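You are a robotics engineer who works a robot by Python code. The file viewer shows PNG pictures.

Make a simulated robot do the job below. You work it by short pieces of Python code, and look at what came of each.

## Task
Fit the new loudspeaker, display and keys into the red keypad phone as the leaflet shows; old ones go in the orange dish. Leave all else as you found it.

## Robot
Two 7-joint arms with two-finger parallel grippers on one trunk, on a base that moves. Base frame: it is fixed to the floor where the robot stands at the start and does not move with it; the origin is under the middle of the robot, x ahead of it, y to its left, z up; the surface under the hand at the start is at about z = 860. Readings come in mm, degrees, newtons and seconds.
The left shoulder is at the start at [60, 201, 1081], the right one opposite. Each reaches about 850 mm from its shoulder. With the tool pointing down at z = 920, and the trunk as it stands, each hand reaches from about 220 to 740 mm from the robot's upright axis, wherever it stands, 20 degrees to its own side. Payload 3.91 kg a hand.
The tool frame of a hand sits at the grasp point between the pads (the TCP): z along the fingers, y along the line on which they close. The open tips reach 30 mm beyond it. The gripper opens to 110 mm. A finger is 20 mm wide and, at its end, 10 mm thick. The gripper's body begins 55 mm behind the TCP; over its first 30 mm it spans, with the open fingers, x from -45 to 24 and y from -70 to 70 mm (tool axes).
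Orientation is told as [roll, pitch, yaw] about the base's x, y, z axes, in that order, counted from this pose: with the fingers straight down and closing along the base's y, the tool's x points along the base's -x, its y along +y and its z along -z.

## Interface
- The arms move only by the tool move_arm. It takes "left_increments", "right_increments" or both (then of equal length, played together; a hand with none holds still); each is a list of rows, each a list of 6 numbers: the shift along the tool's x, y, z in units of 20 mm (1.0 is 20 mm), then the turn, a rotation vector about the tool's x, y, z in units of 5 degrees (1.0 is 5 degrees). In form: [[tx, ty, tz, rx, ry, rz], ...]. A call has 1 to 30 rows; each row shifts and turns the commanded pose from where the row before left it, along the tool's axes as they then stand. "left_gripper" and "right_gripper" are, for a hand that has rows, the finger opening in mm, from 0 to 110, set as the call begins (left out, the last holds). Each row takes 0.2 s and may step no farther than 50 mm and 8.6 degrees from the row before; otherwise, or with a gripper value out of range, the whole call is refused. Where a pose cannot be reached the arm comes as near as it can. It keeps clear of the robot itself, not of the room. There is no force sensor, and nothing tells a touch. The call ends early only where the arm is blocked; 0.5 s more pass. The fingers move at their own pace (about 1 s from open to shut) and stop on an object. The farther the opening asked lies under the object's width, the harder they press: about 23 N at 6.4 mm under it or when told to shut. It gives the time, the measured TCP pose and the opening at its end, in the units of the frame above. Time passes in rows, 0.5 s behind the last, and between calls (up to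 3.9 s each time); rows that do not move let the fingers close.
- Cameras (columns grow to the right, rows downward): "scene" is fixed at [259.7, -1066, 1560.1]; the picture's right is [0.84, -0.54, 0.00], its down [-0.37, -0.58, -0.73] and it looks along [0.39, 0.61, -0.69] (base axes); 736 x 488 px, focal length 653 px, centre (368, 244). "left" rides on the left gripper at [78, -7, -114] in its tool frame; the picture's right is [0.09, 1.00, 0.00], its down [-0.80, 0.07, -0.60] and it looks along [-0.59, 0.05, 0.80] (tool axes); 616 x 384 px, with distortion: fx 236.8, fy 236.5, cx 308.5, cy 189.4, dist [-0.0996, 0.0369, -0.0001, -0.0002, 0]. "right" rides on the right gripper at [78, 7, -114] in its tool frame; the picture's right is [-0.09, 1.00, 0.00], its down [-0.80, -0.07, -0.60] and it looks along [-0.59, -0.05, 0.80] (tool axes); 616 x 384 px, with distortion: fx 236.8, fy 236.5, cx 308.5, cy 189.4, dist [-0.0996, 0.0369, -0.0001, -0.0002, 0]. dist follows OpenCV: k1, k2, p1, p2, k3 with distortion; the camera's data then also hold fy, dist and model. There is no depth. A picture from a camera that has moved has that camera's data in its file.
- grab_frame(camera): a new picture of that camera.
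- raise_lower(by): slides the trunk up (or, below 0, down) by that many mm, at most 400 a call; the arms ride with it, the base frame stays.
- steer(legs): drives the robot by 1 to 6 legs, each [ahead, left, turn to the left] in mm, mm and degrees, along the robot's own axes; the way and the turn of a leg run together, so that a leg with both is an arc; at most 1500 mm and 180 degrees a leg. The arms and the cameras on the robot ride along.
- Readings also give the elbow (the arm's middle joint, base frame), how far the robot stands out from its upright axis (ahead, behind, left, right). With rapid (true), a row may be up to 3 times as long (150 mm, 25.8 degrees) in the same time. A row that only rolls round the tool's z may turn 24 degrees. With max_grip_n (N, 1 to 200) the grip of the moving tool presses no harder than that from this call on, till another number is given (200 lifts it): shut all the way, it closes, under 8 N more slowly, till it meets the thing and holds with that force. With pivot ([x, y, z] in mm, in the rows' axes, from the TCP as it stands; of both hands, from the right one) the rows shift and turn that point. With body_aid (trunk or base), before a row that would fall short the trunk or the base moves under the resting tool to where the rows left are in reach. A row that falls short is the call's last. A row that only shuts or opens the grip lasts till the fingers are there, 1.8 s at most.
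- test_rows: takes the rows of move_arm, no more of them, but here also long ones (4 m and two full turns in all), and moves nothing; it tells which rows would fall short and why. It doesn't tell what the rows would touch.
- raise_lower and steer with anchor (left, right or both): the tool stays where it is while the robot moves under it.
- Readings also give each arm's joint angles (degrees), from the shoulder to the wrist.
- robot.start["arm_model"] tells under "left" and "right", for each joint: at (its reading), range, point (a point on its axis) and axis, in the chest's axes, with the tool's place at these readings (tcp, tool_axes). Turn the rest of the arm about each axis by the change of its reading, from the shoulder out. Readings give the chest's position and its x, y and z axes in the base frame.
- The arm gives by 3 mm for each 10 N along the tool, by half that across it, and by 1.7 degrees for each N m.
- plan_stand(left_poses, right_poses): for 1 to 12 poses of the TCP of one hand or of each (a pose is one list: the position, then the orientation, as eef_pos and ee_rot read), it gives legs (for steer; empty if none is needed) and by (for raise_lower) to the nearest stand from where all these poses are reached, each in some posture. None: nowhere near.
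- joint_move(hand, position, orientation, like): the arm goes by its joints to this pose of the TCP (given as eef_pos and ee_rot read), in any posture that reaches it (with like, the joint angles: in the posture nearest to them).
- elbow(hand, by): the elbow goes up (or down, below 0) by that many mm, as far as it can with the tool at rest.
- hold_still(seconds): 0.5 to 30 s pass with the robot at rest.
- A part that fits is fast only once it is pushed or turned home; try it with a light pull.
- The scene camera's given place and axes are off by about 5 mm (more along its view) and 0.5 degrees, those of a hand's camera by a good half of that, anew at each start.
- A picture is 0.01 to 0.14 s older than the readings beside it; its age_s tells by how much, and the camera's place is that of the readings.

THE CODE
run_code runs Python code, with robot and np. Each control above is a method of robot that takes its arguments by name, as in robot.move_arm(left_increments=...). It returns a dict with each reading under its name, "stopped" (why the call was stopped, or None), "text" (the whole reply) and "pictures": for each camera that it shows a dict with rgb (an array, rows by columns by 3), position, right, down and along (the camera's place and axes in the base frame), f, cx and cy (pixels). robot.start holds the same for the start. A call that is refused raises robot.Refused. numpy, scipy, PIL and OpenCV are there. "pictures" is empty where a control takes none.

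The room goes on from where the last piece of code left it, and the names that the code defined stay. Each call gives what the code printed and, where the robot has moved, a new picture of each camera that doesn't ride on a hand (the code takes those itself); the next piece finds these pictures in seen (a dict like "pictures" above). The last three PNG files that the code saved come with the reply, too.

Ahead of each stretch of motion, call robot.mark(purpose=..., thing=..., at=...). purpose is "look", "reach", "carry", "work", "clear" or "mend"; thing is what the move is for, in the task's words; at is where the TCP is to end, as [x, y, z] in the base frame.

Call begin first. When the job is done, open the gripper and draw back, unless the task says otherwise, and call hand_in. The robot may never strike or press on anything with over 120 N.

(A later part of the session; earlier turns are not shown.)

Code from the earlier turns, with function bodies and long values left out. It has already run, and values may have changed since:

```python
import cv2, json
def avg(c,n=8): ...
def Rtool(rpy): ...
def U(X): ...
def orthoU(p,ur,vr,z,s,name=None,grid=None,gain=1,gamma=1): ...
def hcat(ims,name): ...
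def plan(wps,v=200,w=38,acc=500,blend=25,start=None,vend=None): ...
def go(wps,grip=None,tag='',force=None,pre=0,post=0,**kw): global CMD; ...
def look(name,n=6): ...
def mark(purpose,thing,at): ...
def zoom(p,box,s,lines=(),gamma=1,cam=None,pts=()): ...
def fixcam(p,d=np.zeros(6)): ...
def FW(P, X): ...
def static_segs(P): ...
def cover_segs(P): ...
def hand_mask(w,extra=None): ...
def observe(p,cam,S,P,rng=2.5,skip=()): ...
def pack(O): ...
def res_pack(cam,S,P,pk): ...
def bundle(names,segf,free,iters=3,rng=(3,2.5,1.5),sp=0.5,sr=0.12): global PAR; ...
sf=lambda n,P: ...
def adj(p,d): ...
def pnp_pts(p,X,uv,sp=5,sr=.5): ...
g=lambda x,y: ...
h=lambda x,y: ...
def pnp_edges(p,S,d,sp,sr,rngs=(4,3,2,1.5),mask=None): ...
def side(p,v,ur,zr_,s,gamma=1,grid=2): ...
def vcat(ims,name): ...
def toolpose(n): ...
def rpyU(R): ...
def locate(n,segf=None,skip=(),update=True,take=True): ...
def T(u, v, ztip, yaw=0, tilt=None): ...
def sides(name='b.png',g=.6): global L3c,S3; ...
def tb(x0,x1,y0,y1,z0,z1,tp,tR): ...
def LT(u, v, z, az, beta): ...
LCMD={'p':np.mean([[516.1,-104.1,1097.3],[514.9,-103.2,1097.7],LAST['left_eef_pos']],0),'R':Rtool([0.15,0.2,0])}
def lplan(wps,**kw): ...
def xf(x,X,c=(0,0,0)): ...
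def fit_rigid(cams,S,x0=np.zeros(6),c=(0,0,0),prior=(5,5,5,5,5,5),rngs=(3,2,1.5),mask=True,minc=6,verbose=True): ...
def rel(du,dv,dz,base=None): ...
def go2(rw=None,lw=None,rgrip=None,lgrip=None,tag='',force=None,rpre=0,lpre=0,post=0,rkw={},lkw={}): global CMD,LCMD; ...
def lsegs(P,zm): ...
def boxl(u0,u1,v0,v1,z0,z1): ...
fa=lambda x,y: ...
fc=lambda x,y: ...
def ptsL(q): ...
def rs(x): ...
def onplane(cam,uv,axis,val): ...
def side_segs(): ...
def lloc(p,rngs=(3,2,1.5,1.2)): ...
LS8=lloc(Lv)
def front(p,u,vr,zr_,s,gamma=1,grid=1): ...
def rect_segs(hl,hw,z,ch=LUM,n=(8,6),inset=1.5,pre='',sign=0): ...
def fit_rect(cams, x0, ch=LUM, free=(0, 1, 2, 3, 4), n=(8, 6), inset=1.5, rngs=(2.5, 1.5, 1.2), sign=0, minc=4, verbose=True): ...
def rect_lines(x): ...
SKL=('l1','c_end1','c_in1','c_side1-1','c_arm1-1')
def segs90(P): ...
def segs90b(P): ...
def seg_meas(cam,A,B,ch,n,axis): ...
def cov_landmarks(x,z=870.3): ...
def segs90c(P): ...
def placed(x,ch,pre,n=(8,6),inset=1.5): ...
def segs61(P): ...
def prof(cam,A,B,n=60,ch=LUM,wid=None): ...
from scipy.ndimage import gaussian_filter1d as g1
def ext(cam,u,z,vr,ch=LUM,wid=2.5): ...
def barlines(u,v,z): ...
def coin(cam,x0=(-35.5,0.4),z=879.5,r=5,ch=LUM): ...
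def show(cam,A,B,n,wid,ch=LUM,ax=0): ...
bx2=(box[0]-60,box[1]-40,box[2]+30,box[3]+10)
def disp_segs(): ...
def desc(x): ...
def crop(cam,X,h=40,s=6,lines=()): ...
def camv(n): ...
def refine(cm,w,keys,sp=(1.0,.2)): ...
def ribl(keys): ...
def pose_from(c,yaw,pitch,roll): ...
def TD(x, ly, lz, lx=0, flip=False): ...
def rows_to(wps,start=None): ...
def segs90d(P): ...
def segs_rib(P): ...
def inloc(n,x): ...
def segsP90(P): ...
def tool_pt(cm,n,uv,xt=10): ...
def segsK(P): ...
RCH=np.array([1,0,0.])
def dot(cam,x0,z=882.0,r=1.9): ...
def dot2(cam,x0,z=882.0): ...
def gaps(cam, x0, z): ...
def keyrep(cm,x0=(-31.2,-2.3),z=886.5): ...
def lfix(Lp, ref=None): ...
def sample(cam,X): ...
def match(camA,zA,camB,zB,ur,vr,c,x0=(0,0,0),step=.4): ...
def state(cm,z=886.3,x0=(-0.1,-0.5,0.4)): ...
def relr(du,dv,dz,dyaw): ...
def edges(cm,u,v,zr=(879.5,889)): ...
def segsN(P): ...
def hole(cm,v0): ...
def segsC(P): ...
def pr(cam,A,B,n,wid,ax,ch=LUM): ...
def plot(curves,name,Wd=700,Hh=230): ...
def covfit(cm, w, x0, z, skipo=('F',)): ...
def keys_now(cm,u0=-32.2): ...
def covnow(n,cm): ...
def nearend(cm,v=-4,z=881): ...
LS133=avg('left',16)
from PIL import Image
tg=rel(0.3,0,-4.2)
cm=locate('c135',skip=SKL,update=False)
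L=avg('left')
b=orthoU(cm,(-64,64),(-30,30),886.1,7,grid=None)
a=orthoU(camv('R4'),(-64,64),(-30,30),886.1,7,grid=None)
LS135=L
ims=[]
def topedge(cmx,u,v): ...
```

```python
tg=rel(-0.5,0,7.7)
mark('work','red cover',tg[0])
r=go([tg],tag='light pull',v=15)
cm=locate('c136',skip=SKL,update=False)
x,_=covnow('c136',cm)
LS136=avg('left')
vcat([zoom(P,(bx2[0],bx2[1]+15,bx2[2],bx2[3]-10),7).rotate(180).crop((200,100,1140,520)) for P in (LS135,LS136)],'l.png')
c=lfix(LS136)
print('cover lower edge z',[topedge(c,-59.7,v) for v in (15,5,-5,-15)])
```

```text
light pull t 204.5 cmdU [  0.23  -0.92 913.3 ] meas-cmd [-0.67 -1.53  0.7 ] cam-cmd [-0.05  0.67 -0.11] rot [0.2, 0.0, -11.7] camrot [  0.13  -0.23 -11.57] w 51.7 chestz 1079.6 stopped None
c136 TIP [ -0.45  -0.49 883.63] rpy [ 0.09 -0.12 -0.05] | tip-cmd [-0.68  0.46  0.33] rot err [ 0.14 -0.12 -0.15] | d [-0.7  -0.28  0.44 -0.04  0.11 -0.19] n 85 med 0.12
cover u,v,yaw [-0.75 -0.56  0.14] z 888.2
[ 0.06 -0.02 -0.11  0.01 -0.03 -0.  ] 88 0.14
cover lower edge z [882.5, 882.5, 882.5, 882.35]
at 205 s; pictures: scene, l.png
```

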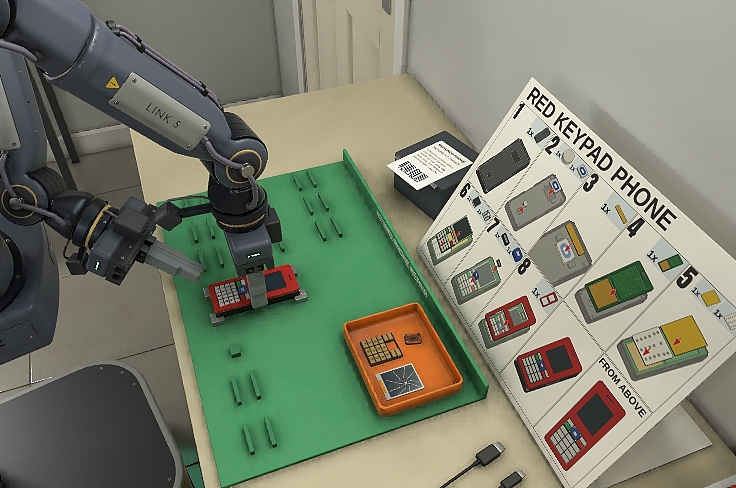

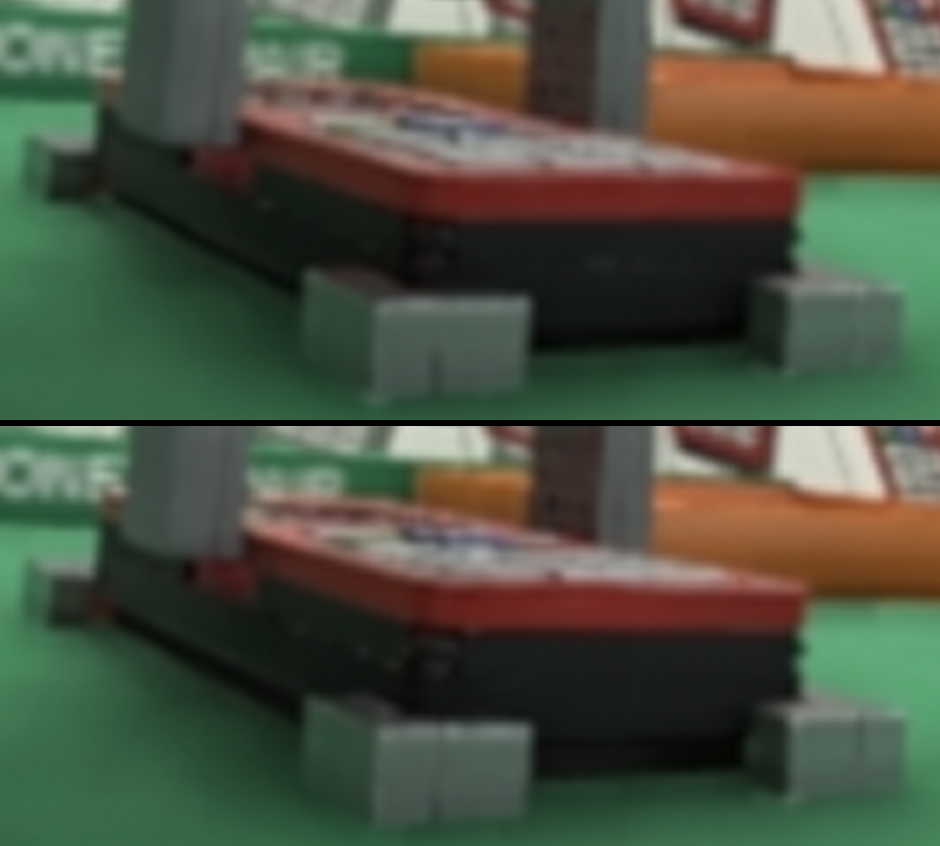

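```python
tg=rel(0.3,0,-3.3)
mark('carry','red keypad phone',tg[0])
r=go([tg],tag='set back',v=10)
cm=locate('c137',skip=SKL,update=False)
x,_=covnow('c137',cm)
LS137=avg('left')
vcat([zoom(P,(bx2[0],bx2[1]+15,bx2[2],bx2[3]-10),7).rotate(180).crop((200,100,1140,520)) for P in (LS135,LS137)],'l.png')
c=lfix(LS137)
print('cover lower edge z',[topedge(c,-59.7,v) for v in (15,5,-5,-15)])
print(LCMD, U(LCMD['p']))
print({k:v for k,v in r.items() if k not in('text','pictures')})
print({k:v for k,v in robot.start.items() if k not in('text','pictures','arm_model')})
```

```text
set back t 205.2 cmdU [  0.53  -0.92 910.  ] meas-cmd [0.15 0.95 1.8 ] cam-cmd [-1.07  0.66  1.74] rot [0.2, 0.0, -11.8] camrot [  0.14  -0.19 -11.63] w 51.7 chestz 1079.8 stopped None
c137 TIP [ -0.43  -0.53 881.94] rpy [ 0.07 -0.1  -0.03] | tip-cmd [-0.96  0.42  1.94] rot err [ 0.12 -0.1  -0.13] | d [ 0.06 -0.3   0.2  -0.07  0.08 -0.11] n 84 med 0.12
cover u,v,yaw [-0.7  -0.6   0.16] z 886.51
[-0.13  0.1   0.03 -0.01 -0.04  0.01] 87 0.13
cover lower edge z [881.1, 881.15, 881.1, 881.05]
{'p': array([ 383.43856781, -407.61709343,  925.92978023]), 'R': array([[-0.32816197,  0.69101665,  0.64405413],
       [ 0.31371499,  0.72283884, -0.61570034],
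       [-0.89100652,  0.        , -0.4539905 ]])} [-91.21843381  38.55906254 925.92978023]
{'stopped': None, 'time_s': 205.2, 'left_eef_pos': [385.8, -410.4, 926.2], 'left_ee_rot': [-0.2, -63.2, -43.4], 'left_gripper_width': 0.0, 'left_joint angles': [-59.7, 67.2, 9.7, 109.8, -142.9, 52.9, 149.7], 'left_elbow': [286.3, -142.1, 1297.8], 'right_eef_pos': [465.6, -464.0, 911.8], 'right_ee_rot': [0.2, 0.0, -11.8], 'right_gripper_width': 51.7, 'right_joint angles': [9.7, 24.4, -9.7, 113.4, -24.4, 38.5, 12.0], 'right_elbow': [266.4, -465.0, 1359.6], "right joints allow a turn about the tool's z of": [220.0, -210.0], 'trunk travel left (down, up)': [-525.0, 65.0], 'robot x, y, heading': [71.2, -133.5, -0.1], 'stands out': [441.0, 287.0, 296.0, 397.0], 'chest position': [71.4, -136.5, 1079.8], 'chest axes': [[1.0, 0.0002, -0.0014], [-0.0002, 1.0, 0.0013], [0.0014, -0.0013, 1.0]]}
{'stopped': None, 'time_s': 0.0, 'left_eef_pos': [444.1, 32.4, 1097.3], 'left_ee_rot': [0.1, 0.2, 0.0], 'left_gripper_width': 109.9, 'left_joint angles': [-35.3, 30.3, -5.6, 86.6, -15.0, 74.1, 35.8], 'left_elbow': [197.4, 208.9, 1390.0], 'right_eef_pos': [362.0, -342.7, 1027.0], 'right_ee_rot': [0.1, 0.0, 0.0], 'right_gripper_width': 109.8, 'right_joint angles': [7.4, 6.0, -7.9, 111.8, -21.8, 58.7, -4.4], 'right_elbow': [95.8, -321.9, 1392.8], 'trunk travel left (down, up)': [-525.0, 65.0], 'robot x, y, heading': [2.1, 1.5, 0.0], 'stands out': [497.0, 287.0, 297.0, 412.0], 'chest position': [1.6, -1.4, 1080.6], 'chest axes': [[1.0, 0.0, -0.0015], [0.0, 1.0, 0.0007], [0.0015, -0.0007, 1.0]]}
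at 205 s; pictures: scene, l.png
```

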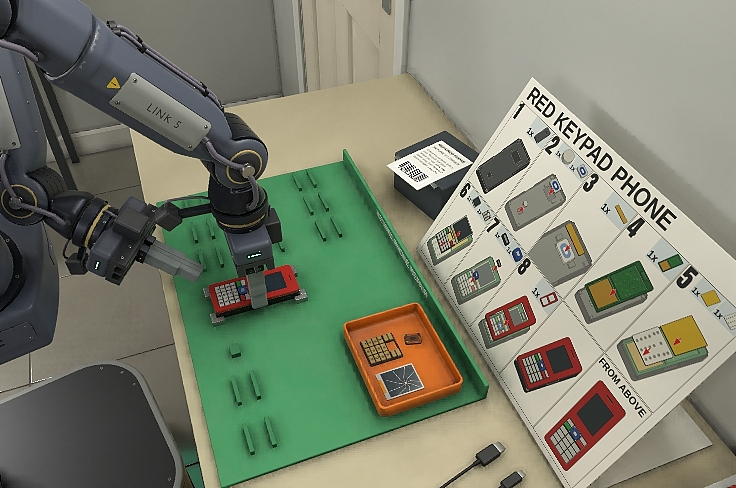

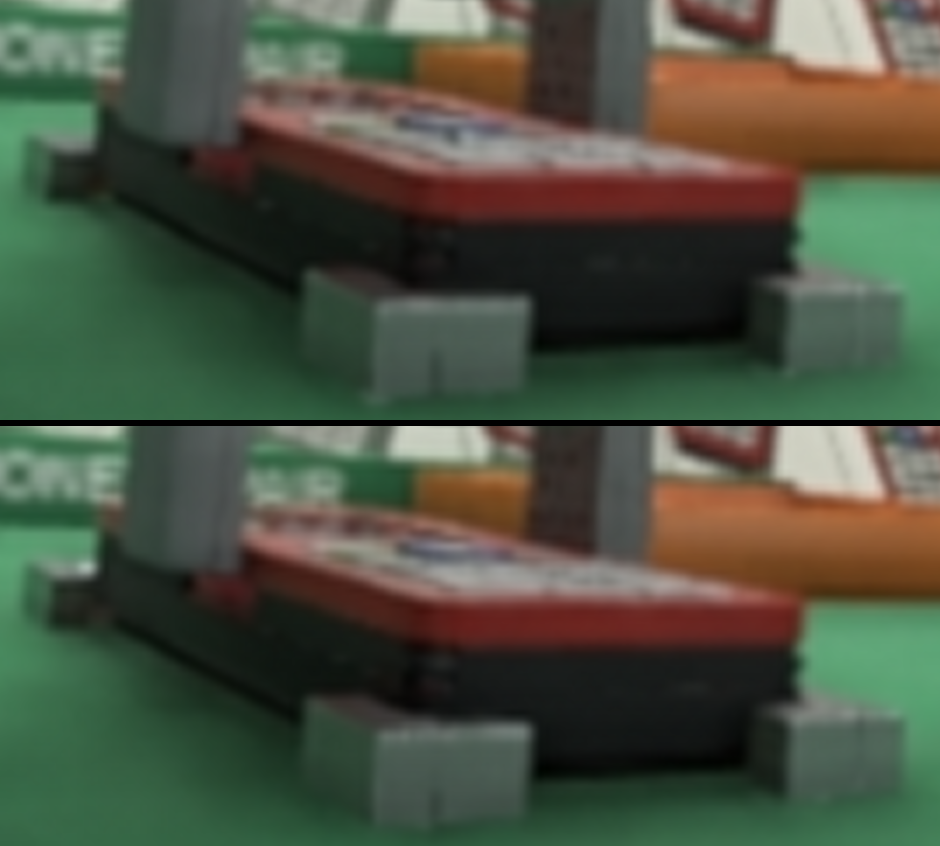

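```python
tg=rel(0,-10,130)
mark('clear','red keypad phone',tg[0])
r=go([rel(0,0,35),tg],grip=80,pre=3,tag='release, up',v=170,acc=400)
LS138=avg('left')
c=lfix(LS138)
print('cover lower edge z',[topedge(c,-59.7,v) for v in (15,5,-5,-15)])
vcat([zoom(P,(bx2[0],bx2[1]+15,bx2[2],bx2[3]-10),7).rotate(180).crop((200,100,1140,520)) for P in (LS8,LS138)],'l.png')
p=look('c138')
Image.fromarray(np.clip(p['rgb'],0,255).astype(np.uint8)).resize((1232,768),Image.LANCZOS).rotate(180).save('r.png')
vcat([side(c,25.5,(-65,65),(866,892),8)],'s.png')
```

```text
release, up t 207.8 cmdU [   0.53  -10.92 1040.  ] meas-cmd [-0.14  0.98  2.1 ] cam-cmd [-0.41  0.39  2.07] rot [0.3, 0.0, -11.8] camrot [  0.23  -0.14 -11.63] w 79.6 chestz 1079.7 stopped None
[-0.05 -0.02 -0.19 -0.   -0.04  0.01] 86 0.13
cover lower edge z [880.95, 880.95, 880.9, 880.9]
at 208 s; pictures: scene, l.png, r.png, s.png
```

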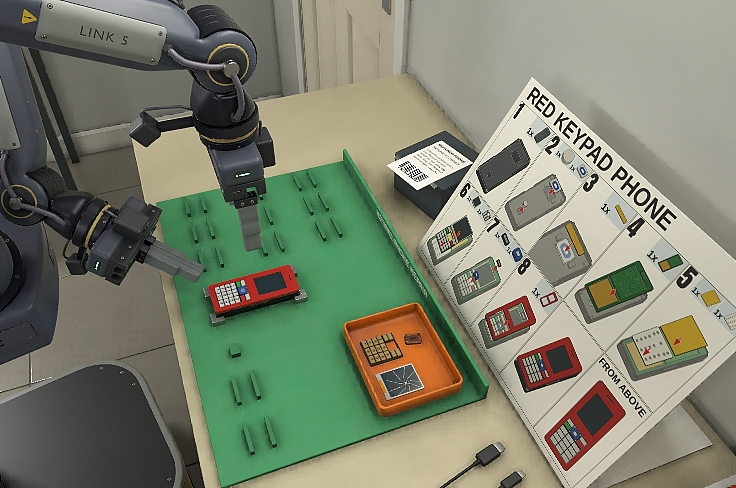

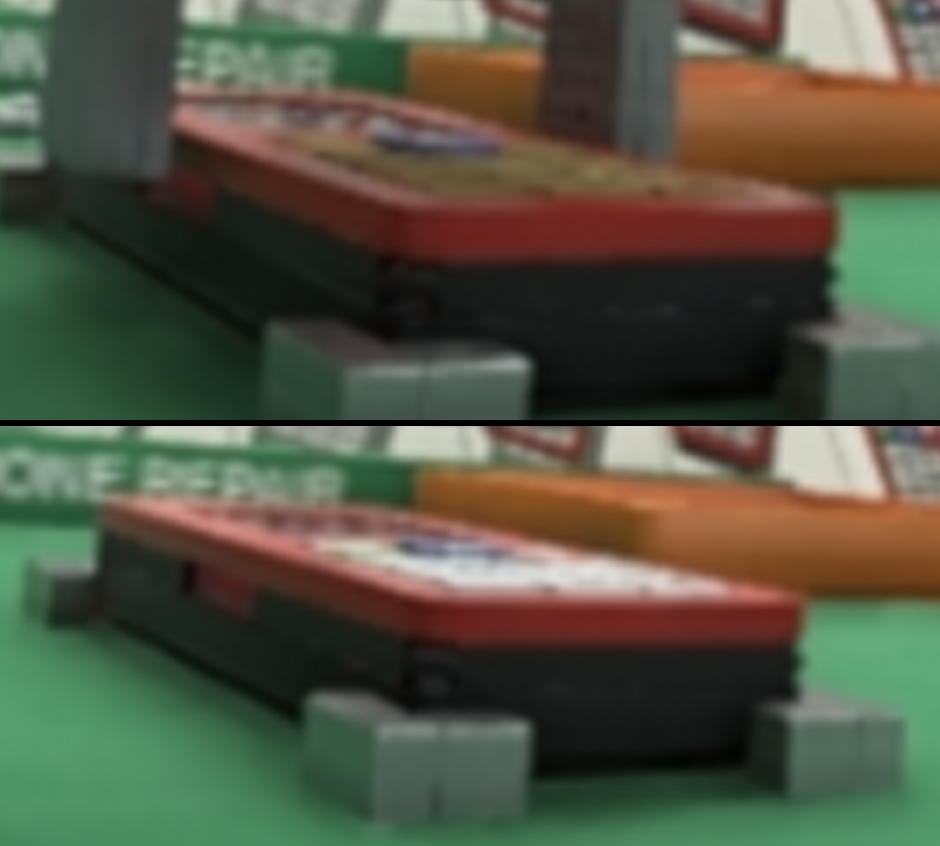

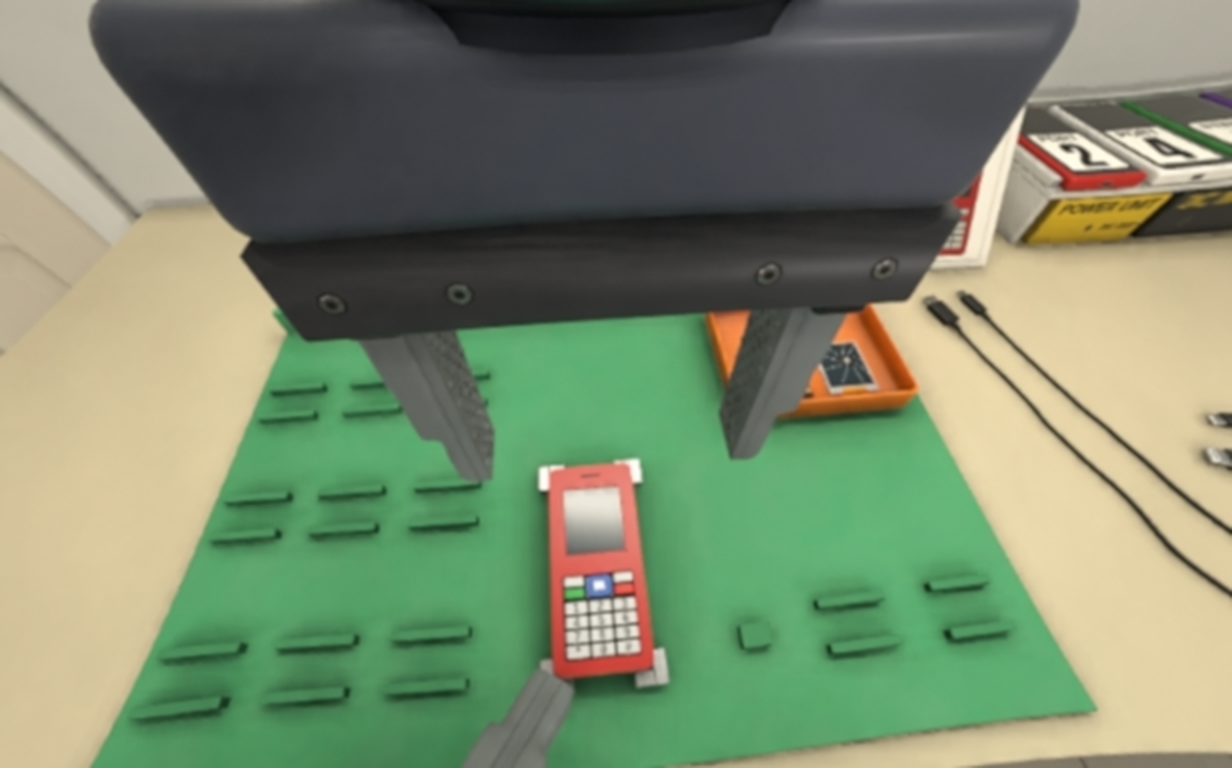

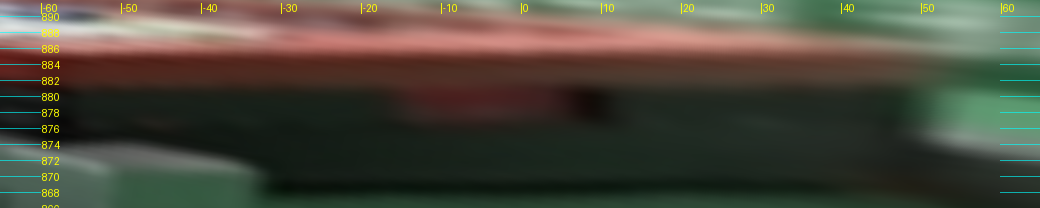

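```python
p1=LCMD['p']+LCMD['R']@[0,0,-30]+[0,0,20]
tgL=(np.array([370.,-260.,1030.]),Rtool([0,-40,-35]))
rows,end=plan([(p1,LCMD['R']),tgL],start=LCMD,v=170,acc=400)
print(len(rows)); t=robot.test_rows(left_increments=rows); print(t['text'])
```

```text
8
left hand would fall short: row 1, 2, 3, 4, 5, 6, 7, 8 (row 1: the arm would meet the robot's body; short by 7.0 mm and 0.0 degrees; another posture of the arm reaches the last pose; with body_aid the robot looks for a place from which the rows are in reach)
at 208 s; pictures: scene
```

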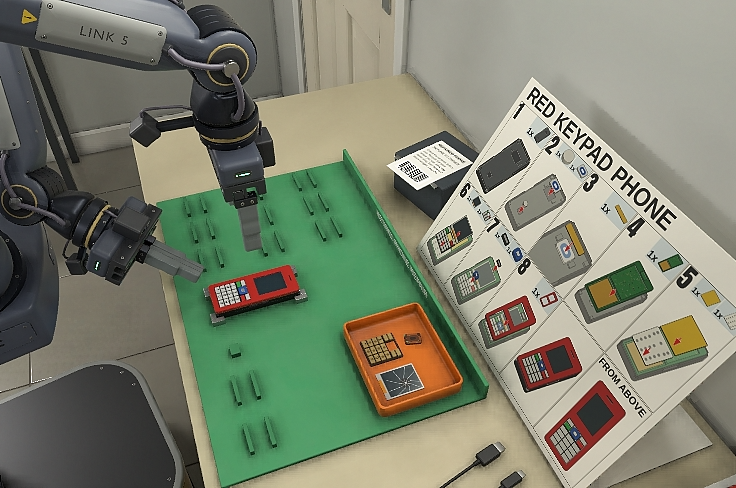

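```python
cands={
'a':[(np.array([430.,-270.,1020.]),Rtool([0,-45,-45]))],
'b':[(np.array([420.,-290.,1010.]),Rtool([0,-50,-50]))],
'c':[(np.array([440.,-240.,1030.]),Rtool([0,-35,-35]))],
'd':[(np.array([400.,-280.,1020.]),Rtool([0,-40,-45]))],
'e':[(np.array([420.,-220.,1030.]),Rtool([0,-25,-35]))],
}
for k,w_ in cands.items():
    rows,end=plan(w_,start=LCMD,v=170,acc=400)
    t=robot.test_rows(left_increments=rows); print(k,len(rows),t['text'])
```

```text
a 8 every row is in reach
b 7 every row is in reach
c 9 every row is in reach
d 7 every row is in reach
e 9 every row is in reach
at 208 s; pictures: scene
```

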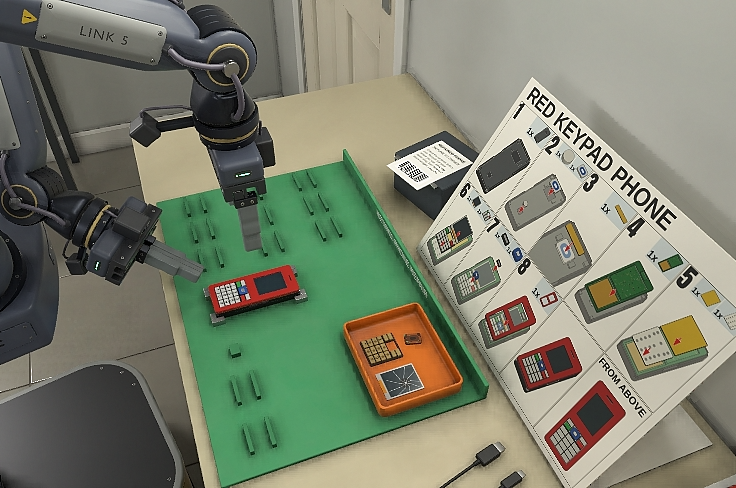

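```python
mark('clear','red keypad phone',cands['e'][0][0])
r=go2(lw=cands['e'],lgrip=80,tag='left back',lkw=dict(v=170,acc=400))
print(r['stopped'])
S_=avg('scene')
zoom(S_,(180,230,500,440),4).save('s.png')
p=look('c139')
Image.fromarray(np.clip(p['rgb'],0,255).astype(np.uint8)).resize((1232,768),Image.LANCZOS).rotate(180).save('r.png')
Lf=avg('left')
Image.fromarray(Lf['rgb']).resize((1232,768),Image.LANCZOS).rotate(180).save('l.png')
```

```text
left back t 210.0 cmdU [   0.53  -10.92 1040.  ] meas-cmd [-0.2   1.28  1.8 ] cam-cmd [-0.56  0.6   1.71] rot [0.2, 0.0, -11.8] camrot [  0.19  -0.1  -11.63] w 79.6 chestz 1080.5 stopped None
   left cmdU [ -93.5  229.7 1030. ] meas-cmd [ 1.8 -2.5  2.1] rot [0.0, -25.1, -35.1] [  0. -25. -35.] w 80.1
None
at 210 s; pictures: scene, s.png, r.png, l.png
```

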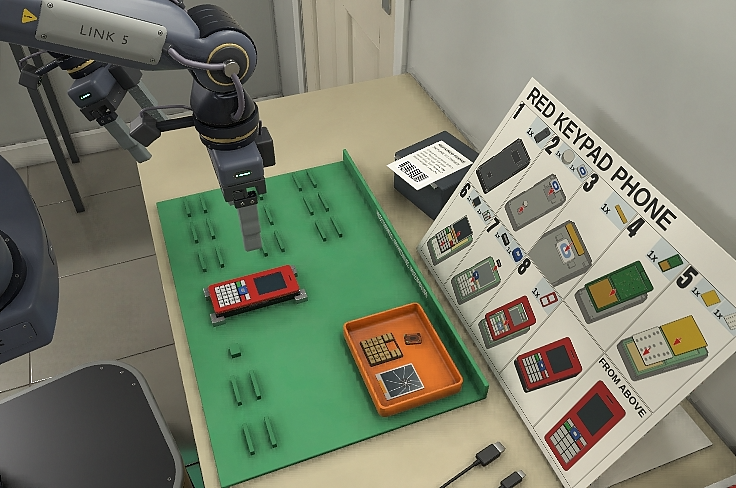

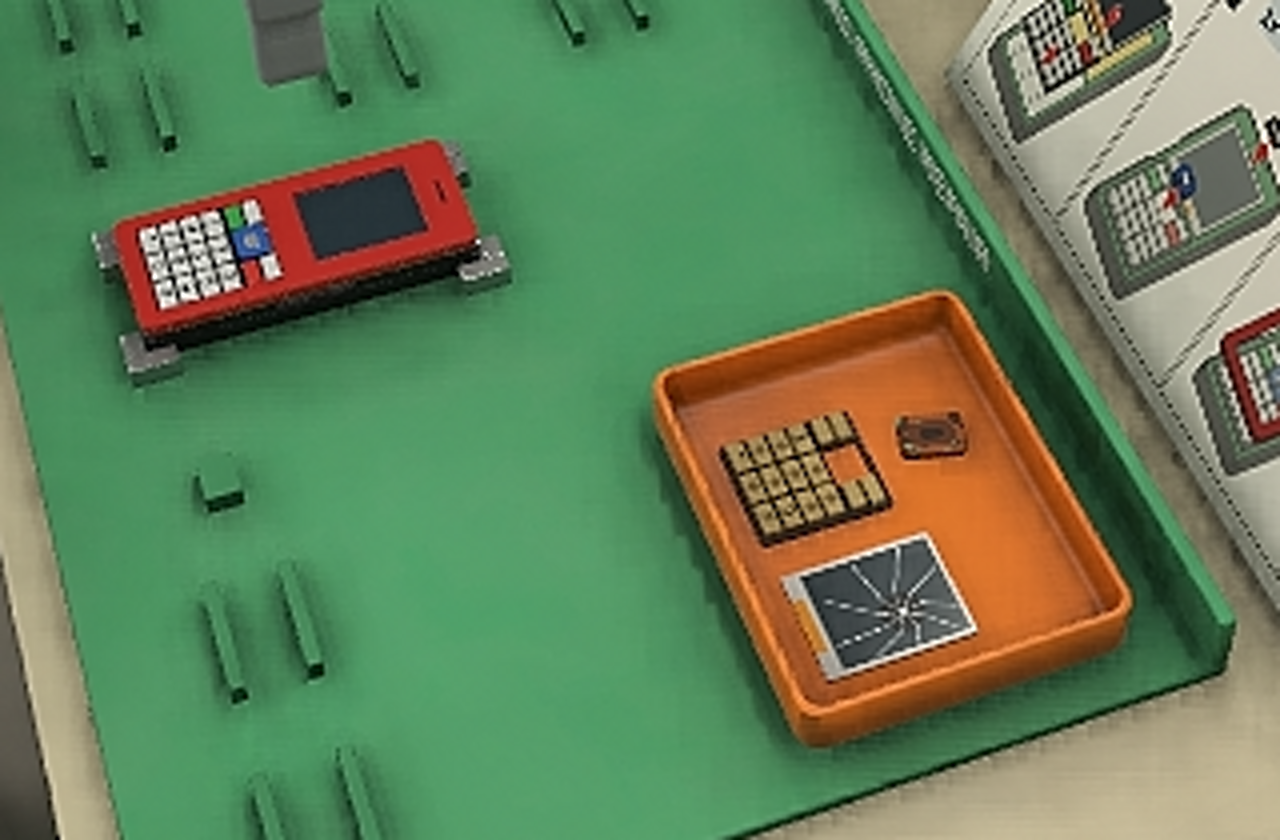

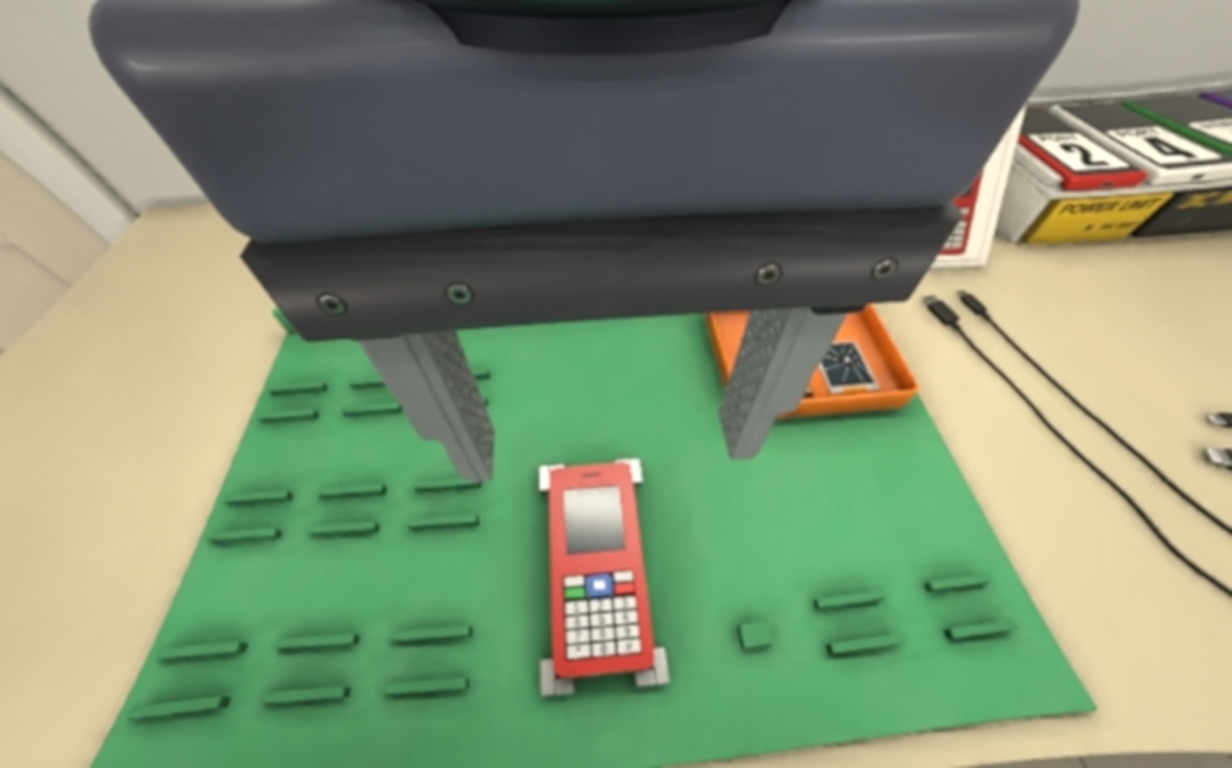

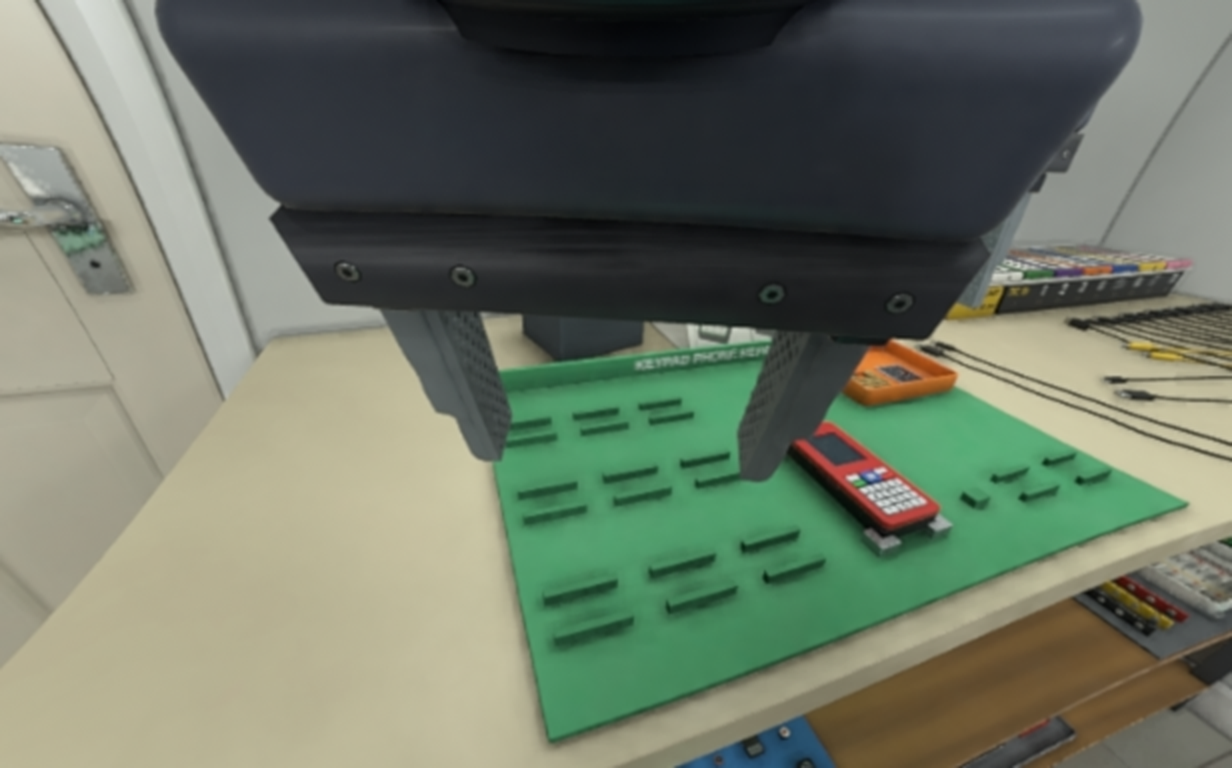

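```python
A=robot.start['pictures']['scene']['rgb']; B=S_['rgb']
D=np.clip(np.abs(cv2.GaussianBlur(A.astype(np.float32),(0,0),1)-cv2.GaussianBlur(B.astype(np.float32),(0,0),1))*3,0,255).astype(np.uint8)
hcat([Image.fromarray(A),Image.fromarray(D)],'d.png')
zoom(S_,(410,70,736,488),3).save('leaf.png')
```

```text
at 210 s; pictures: d.png, leaf.png
```

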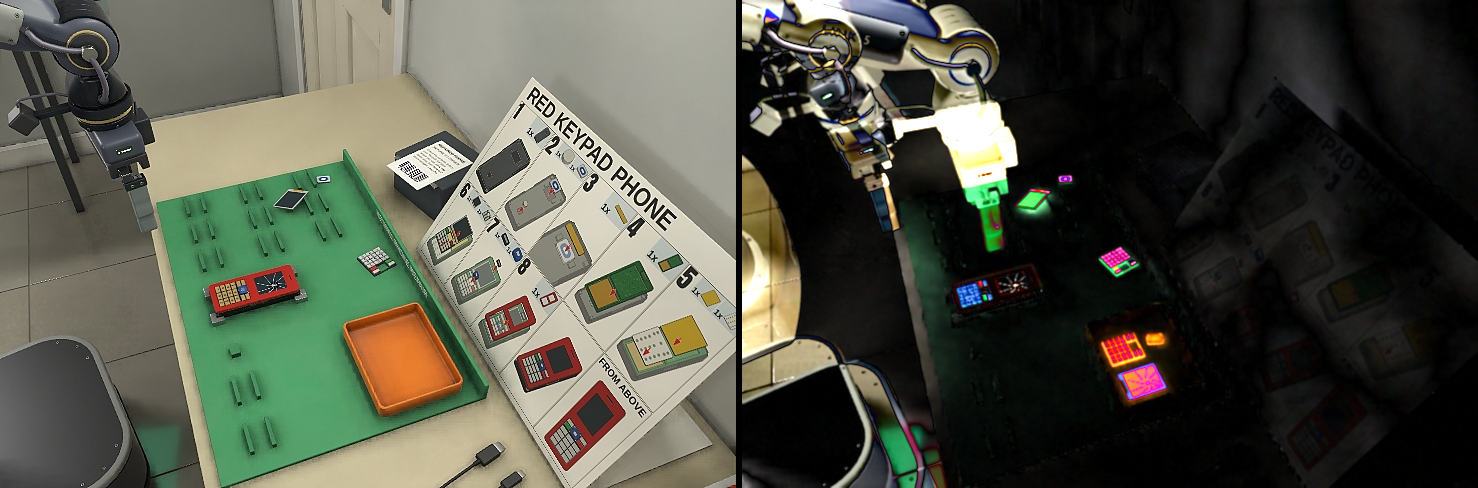

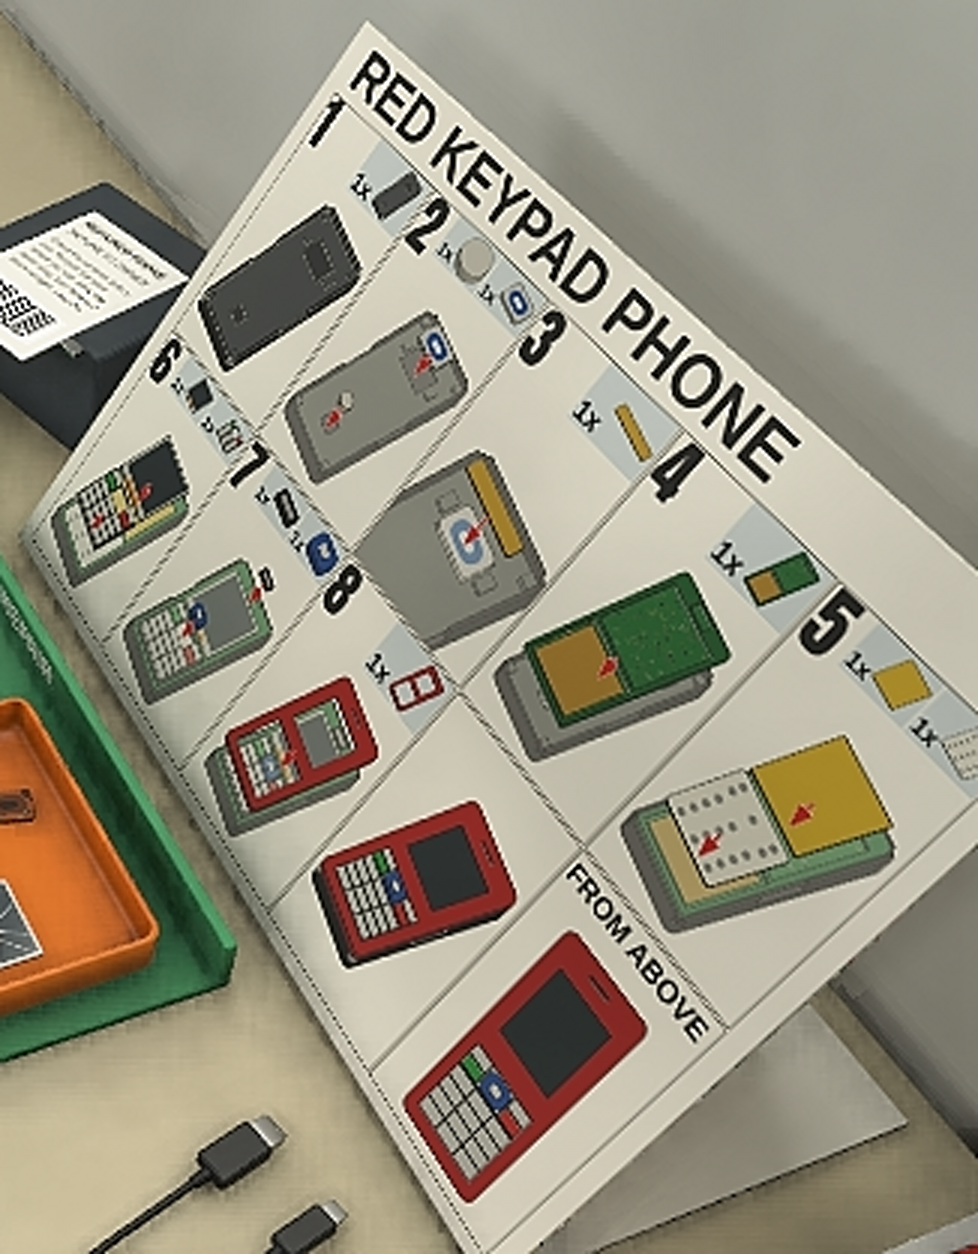

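Request:
hand_in()

```text
Handed in.
```

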